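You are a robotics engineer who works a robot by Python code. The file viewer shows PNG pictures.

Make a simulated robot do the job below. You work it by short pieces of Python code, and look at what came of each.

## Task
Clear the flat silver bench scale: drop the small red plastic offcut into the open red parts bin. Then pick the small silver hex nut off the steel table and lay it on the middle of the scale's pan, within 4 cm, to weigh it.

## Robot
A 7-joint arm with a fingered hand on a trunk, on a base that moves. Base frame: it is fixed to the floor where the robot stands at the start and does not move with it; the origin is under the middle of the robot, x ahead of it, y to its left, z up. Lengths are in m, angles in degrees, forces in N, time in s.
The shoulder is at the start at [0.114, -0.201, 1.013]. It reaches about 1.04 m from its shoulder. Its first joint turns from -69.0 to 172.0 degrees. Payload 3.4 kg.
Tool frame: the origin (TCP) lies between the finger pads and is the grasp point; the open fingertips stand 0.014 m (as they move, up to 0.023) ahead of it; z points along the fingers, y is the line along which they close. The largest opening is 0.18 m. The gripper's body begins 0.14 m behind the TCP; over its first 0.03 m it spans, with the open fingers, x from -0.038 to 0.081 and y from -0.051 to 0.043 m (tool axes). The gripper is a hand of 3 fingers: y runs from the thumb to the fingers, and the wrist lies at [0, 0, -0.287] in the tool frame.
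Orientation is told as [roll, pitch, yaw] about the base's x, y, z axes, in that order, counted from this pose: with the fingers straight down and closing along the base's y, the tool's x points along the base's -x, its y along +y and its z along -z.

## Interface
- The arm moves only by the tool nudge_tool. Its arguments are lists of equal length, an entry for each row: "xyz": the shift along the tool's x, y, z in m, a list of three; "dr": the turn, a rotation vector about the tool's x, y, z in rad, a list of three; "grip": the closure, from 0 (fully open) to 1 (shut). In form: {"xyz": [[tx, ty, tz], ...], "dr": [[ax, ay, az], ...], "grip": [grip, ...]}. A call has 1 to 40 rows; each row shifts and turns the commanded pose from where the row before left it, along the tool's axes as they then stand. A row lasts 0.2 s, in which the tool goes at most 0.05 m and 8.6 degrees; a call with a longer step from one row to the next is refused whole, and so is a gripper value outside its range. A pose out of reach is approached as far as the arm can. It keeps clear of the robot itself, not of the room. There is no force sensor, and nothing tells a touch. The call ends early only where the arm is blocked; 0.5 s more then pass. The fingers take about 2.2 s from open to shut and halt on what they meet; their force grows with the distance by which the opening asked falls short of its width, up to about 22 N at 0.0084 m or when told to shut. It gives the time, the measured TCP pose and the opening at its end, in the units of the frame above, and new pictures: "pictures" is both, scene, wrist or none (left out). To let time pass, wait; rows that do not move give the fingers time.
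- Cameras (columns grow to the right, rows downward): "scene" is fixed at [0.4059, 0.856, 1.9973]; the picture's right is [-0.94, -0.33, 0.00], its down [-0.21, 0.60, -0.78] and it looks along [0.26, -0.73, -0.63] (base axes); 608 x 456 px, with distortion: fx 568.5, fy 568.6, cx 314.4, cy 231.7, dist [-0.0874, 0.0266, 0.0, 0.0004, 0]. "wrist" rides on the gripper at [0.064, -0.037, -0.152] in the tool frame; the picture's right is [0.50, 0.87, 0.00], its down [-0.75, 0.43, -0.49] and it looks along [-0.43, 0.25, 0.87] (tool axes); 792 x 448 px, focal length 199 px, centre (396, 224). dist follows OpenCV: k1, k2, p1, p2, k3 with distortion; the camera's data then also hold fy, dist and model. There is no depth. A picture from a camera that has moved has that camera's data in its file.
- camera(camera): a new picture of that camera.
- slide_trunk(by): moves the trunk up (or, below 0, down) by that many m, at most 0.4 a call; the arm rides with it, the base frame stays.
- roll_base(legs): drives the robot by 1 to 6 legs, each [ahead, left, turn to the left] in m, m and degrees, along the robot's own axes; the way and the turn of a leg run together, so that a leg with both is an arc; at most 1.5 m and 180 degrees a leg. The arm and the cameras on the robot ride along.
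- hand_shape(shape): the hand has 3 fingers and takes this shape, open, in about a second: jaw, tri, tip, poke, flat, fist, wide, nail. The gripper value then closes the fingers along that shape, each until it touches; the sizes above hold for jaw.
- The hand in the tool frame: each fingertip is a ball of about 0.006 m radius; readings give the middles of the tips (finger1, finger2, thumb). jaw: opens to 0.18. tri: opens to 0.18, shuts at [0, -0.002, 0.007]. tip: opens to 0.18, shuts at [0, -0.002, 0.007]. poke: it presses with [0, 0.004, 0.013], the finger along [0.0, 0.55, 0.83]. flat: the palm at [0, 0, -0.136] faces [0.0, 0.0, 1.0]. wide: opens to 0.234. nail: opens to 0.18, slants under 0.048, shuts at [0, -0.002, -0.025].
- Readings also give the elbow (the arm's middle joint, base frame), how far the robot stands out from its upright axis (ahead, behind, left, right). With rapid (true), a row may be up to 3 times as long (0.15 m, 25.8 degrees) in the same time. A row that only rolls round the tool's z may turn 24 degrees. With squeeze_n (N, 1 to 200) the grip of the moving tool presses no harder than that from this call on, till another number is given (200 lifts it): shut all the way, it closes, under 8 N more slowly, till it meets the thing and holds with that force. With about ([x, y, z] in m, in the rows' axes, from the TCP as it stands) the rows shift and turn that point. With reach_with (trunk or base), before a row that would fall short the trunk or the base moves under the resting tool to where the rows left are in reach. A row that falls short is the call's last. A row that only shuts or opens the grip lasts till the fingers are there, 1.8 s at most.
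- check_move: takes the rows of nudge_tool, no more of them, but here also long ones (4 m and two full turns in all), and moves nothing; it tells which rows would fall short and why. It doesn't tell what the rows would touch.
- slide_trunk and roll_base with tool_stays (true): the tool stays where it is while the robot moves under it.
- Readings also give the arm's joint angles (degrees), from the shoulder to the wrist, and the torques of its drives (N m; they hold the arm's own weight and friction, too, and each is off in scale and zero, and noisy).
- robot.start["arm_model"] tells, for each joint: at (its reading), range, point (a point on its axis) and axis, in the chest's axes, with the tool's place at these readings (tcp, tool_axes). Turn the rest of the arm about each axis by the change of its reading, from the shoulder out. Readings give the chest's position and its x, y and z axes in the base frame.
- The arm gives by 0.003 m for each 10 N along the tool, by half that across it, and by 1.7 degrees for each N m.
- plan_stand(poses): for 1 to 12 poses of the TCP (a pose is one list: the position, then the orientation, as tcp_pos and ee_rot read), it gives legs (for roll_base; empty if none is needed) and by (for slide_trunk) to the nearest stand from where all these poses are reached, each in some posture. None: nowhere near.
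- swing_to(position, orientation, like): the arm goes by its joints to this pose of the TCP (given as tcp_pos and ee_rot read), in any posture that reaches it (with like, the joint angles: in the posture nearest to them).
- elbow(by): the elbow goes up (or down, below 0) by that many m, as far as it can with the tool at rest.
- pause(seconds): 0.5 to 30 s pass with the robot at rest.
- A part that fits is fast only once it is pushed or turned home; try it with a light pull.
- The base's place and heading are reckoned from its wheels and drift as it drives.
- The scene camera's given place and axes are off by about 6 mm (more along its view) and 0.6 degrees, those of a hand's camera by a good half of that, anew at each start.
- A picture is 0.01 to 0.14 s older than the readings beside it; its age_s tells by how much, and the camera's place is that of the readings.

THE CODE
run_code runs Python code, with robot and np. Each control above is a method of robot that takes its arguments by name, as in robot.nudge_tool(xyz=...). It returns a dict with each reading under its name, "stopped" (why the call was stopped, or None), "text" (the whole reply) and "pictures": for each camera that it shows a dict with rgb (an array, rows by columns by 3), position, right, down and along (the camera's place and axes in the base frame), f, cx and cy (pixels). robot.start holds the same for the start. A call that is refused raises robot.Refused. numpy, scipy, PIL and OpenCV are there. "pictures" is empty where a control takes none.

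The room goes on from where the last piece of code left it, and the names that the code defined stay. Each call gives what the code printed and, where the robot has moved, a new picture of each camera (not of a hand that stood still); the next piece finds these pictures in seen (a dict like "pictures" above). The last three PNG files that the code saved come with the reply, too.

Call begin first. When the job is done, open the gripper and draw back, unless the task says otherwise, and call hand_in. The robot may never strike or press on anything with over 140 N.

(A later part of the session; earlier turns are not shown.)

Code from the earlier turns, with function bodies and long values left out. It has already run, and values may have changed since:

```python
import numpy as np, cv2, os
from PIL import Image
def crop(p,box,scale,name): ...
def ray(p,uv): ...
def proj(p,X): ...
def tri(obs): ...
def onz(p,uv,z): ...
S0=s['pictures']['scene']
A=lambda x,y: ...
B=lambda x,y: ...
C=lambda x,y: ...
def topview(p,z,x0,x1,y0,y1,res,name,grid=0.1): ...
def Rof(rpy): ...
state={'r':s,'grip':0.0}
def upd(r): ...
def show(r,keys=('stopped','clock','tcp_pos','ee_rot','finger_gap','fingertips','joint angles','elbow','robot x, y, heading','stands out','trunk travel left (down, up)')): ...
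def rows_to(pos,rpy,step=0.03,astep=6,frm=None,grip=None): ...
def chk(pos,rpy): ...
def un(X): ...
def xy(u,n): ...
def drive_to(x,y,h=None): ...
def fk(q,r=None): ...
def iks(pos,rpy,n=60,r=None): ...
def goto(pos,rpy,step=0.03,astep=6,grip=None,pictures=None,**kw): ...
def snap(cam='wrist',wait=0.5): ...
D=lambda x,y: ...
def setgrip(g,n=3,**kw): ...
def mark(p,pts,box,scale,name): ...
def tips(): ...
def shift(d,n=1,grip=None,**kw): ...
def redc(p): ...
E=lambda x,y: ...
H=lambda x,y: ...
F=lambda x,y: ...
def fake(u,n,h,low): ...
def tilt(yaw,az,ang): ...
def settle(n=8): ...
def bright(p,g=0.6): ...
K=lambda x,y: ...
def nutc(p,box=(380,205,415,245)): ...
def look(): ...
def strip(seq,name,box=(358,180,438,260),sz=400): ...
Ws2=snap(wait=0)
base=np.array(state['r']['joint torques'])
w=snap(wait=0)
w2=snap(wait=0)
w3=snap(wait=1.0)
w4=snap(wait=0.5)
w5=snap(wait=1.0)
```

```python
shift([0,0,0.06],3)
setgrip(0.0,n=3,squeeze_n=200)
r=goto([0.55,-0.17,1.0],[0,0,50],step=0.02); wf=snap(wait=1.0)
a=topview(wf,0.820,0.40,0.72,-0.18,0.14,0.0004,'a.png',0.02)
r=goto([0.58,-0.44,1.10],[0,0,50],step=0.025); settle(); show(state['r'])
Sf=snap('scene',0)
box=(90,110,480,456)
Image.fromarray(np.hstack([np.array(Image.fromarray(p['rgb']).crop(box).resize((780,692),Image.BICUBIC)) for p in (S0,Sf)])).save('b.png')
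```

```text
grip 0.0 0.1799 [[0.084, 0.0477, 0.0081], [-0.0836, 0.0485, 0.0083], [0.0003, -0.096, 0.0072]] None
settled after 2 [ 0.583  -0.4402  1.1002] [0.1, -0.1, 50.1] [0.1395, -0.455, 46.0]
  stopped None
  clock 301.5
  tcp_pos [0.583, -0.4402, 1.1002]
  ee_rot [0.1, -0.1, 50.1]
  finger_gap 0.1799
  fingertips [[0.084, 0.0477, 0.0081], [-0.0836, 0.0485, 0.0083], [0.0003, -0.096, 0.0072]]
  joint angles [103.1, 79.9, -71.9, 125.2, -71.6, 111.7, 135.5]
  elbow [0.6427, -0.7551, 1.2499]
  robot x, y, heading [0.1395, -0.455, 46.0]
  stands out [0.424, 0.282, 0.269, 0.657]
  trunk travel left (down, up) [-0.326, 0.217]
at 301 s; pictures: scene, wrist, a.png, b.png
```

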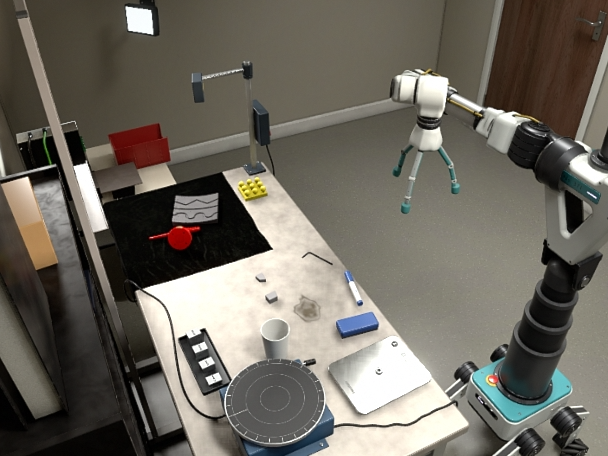

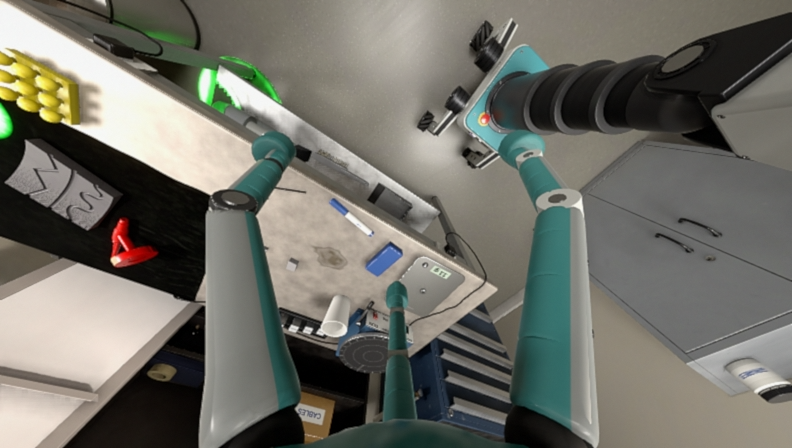

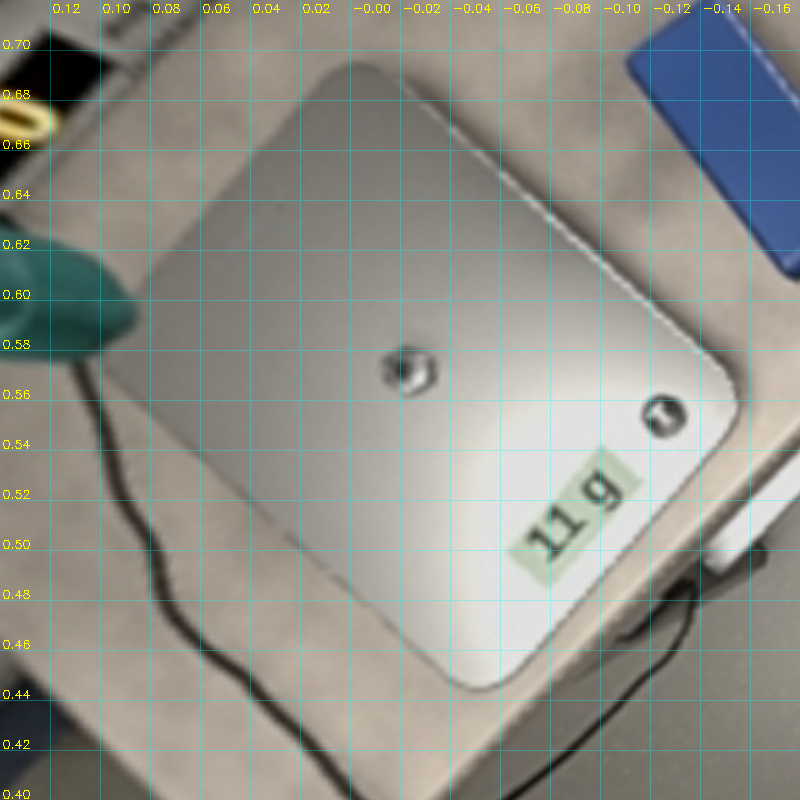

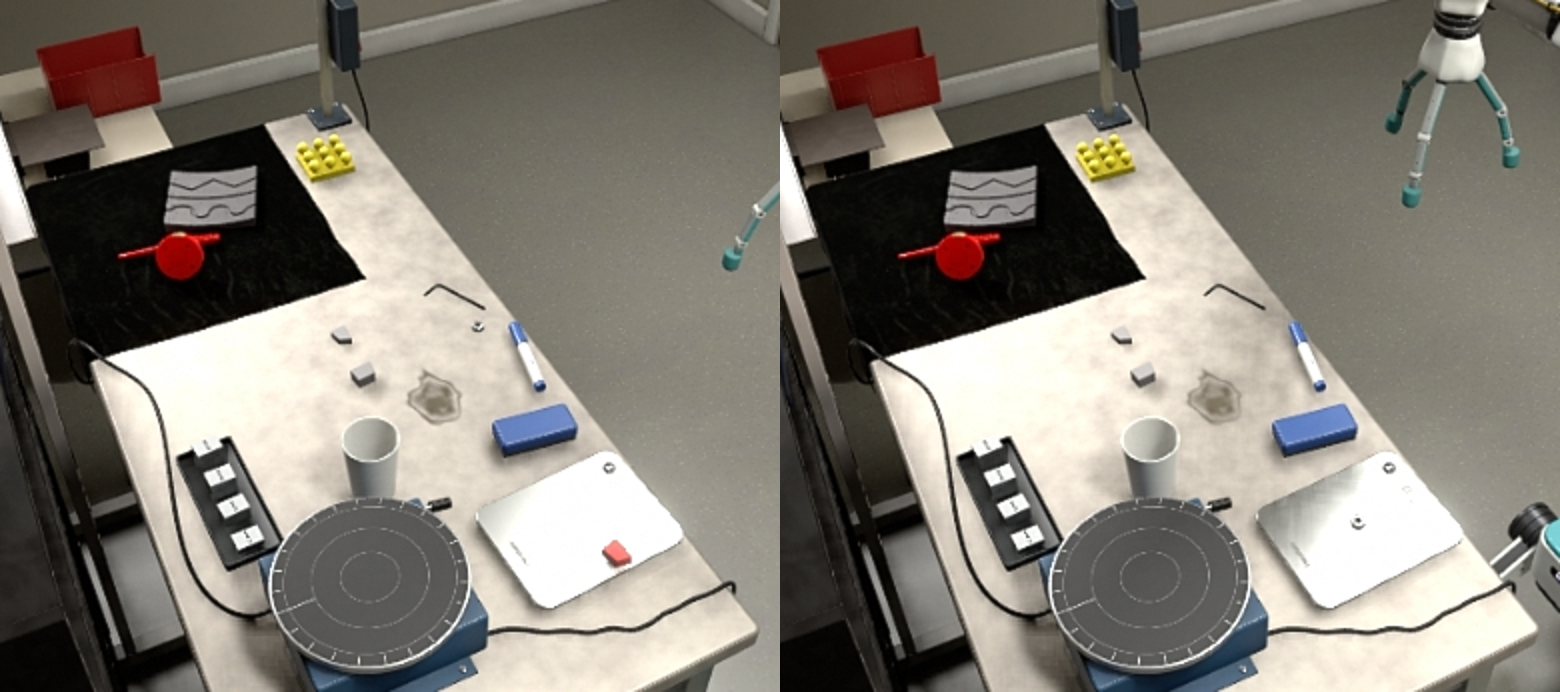

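Request:
hand_in()

```text
Handed in.
```

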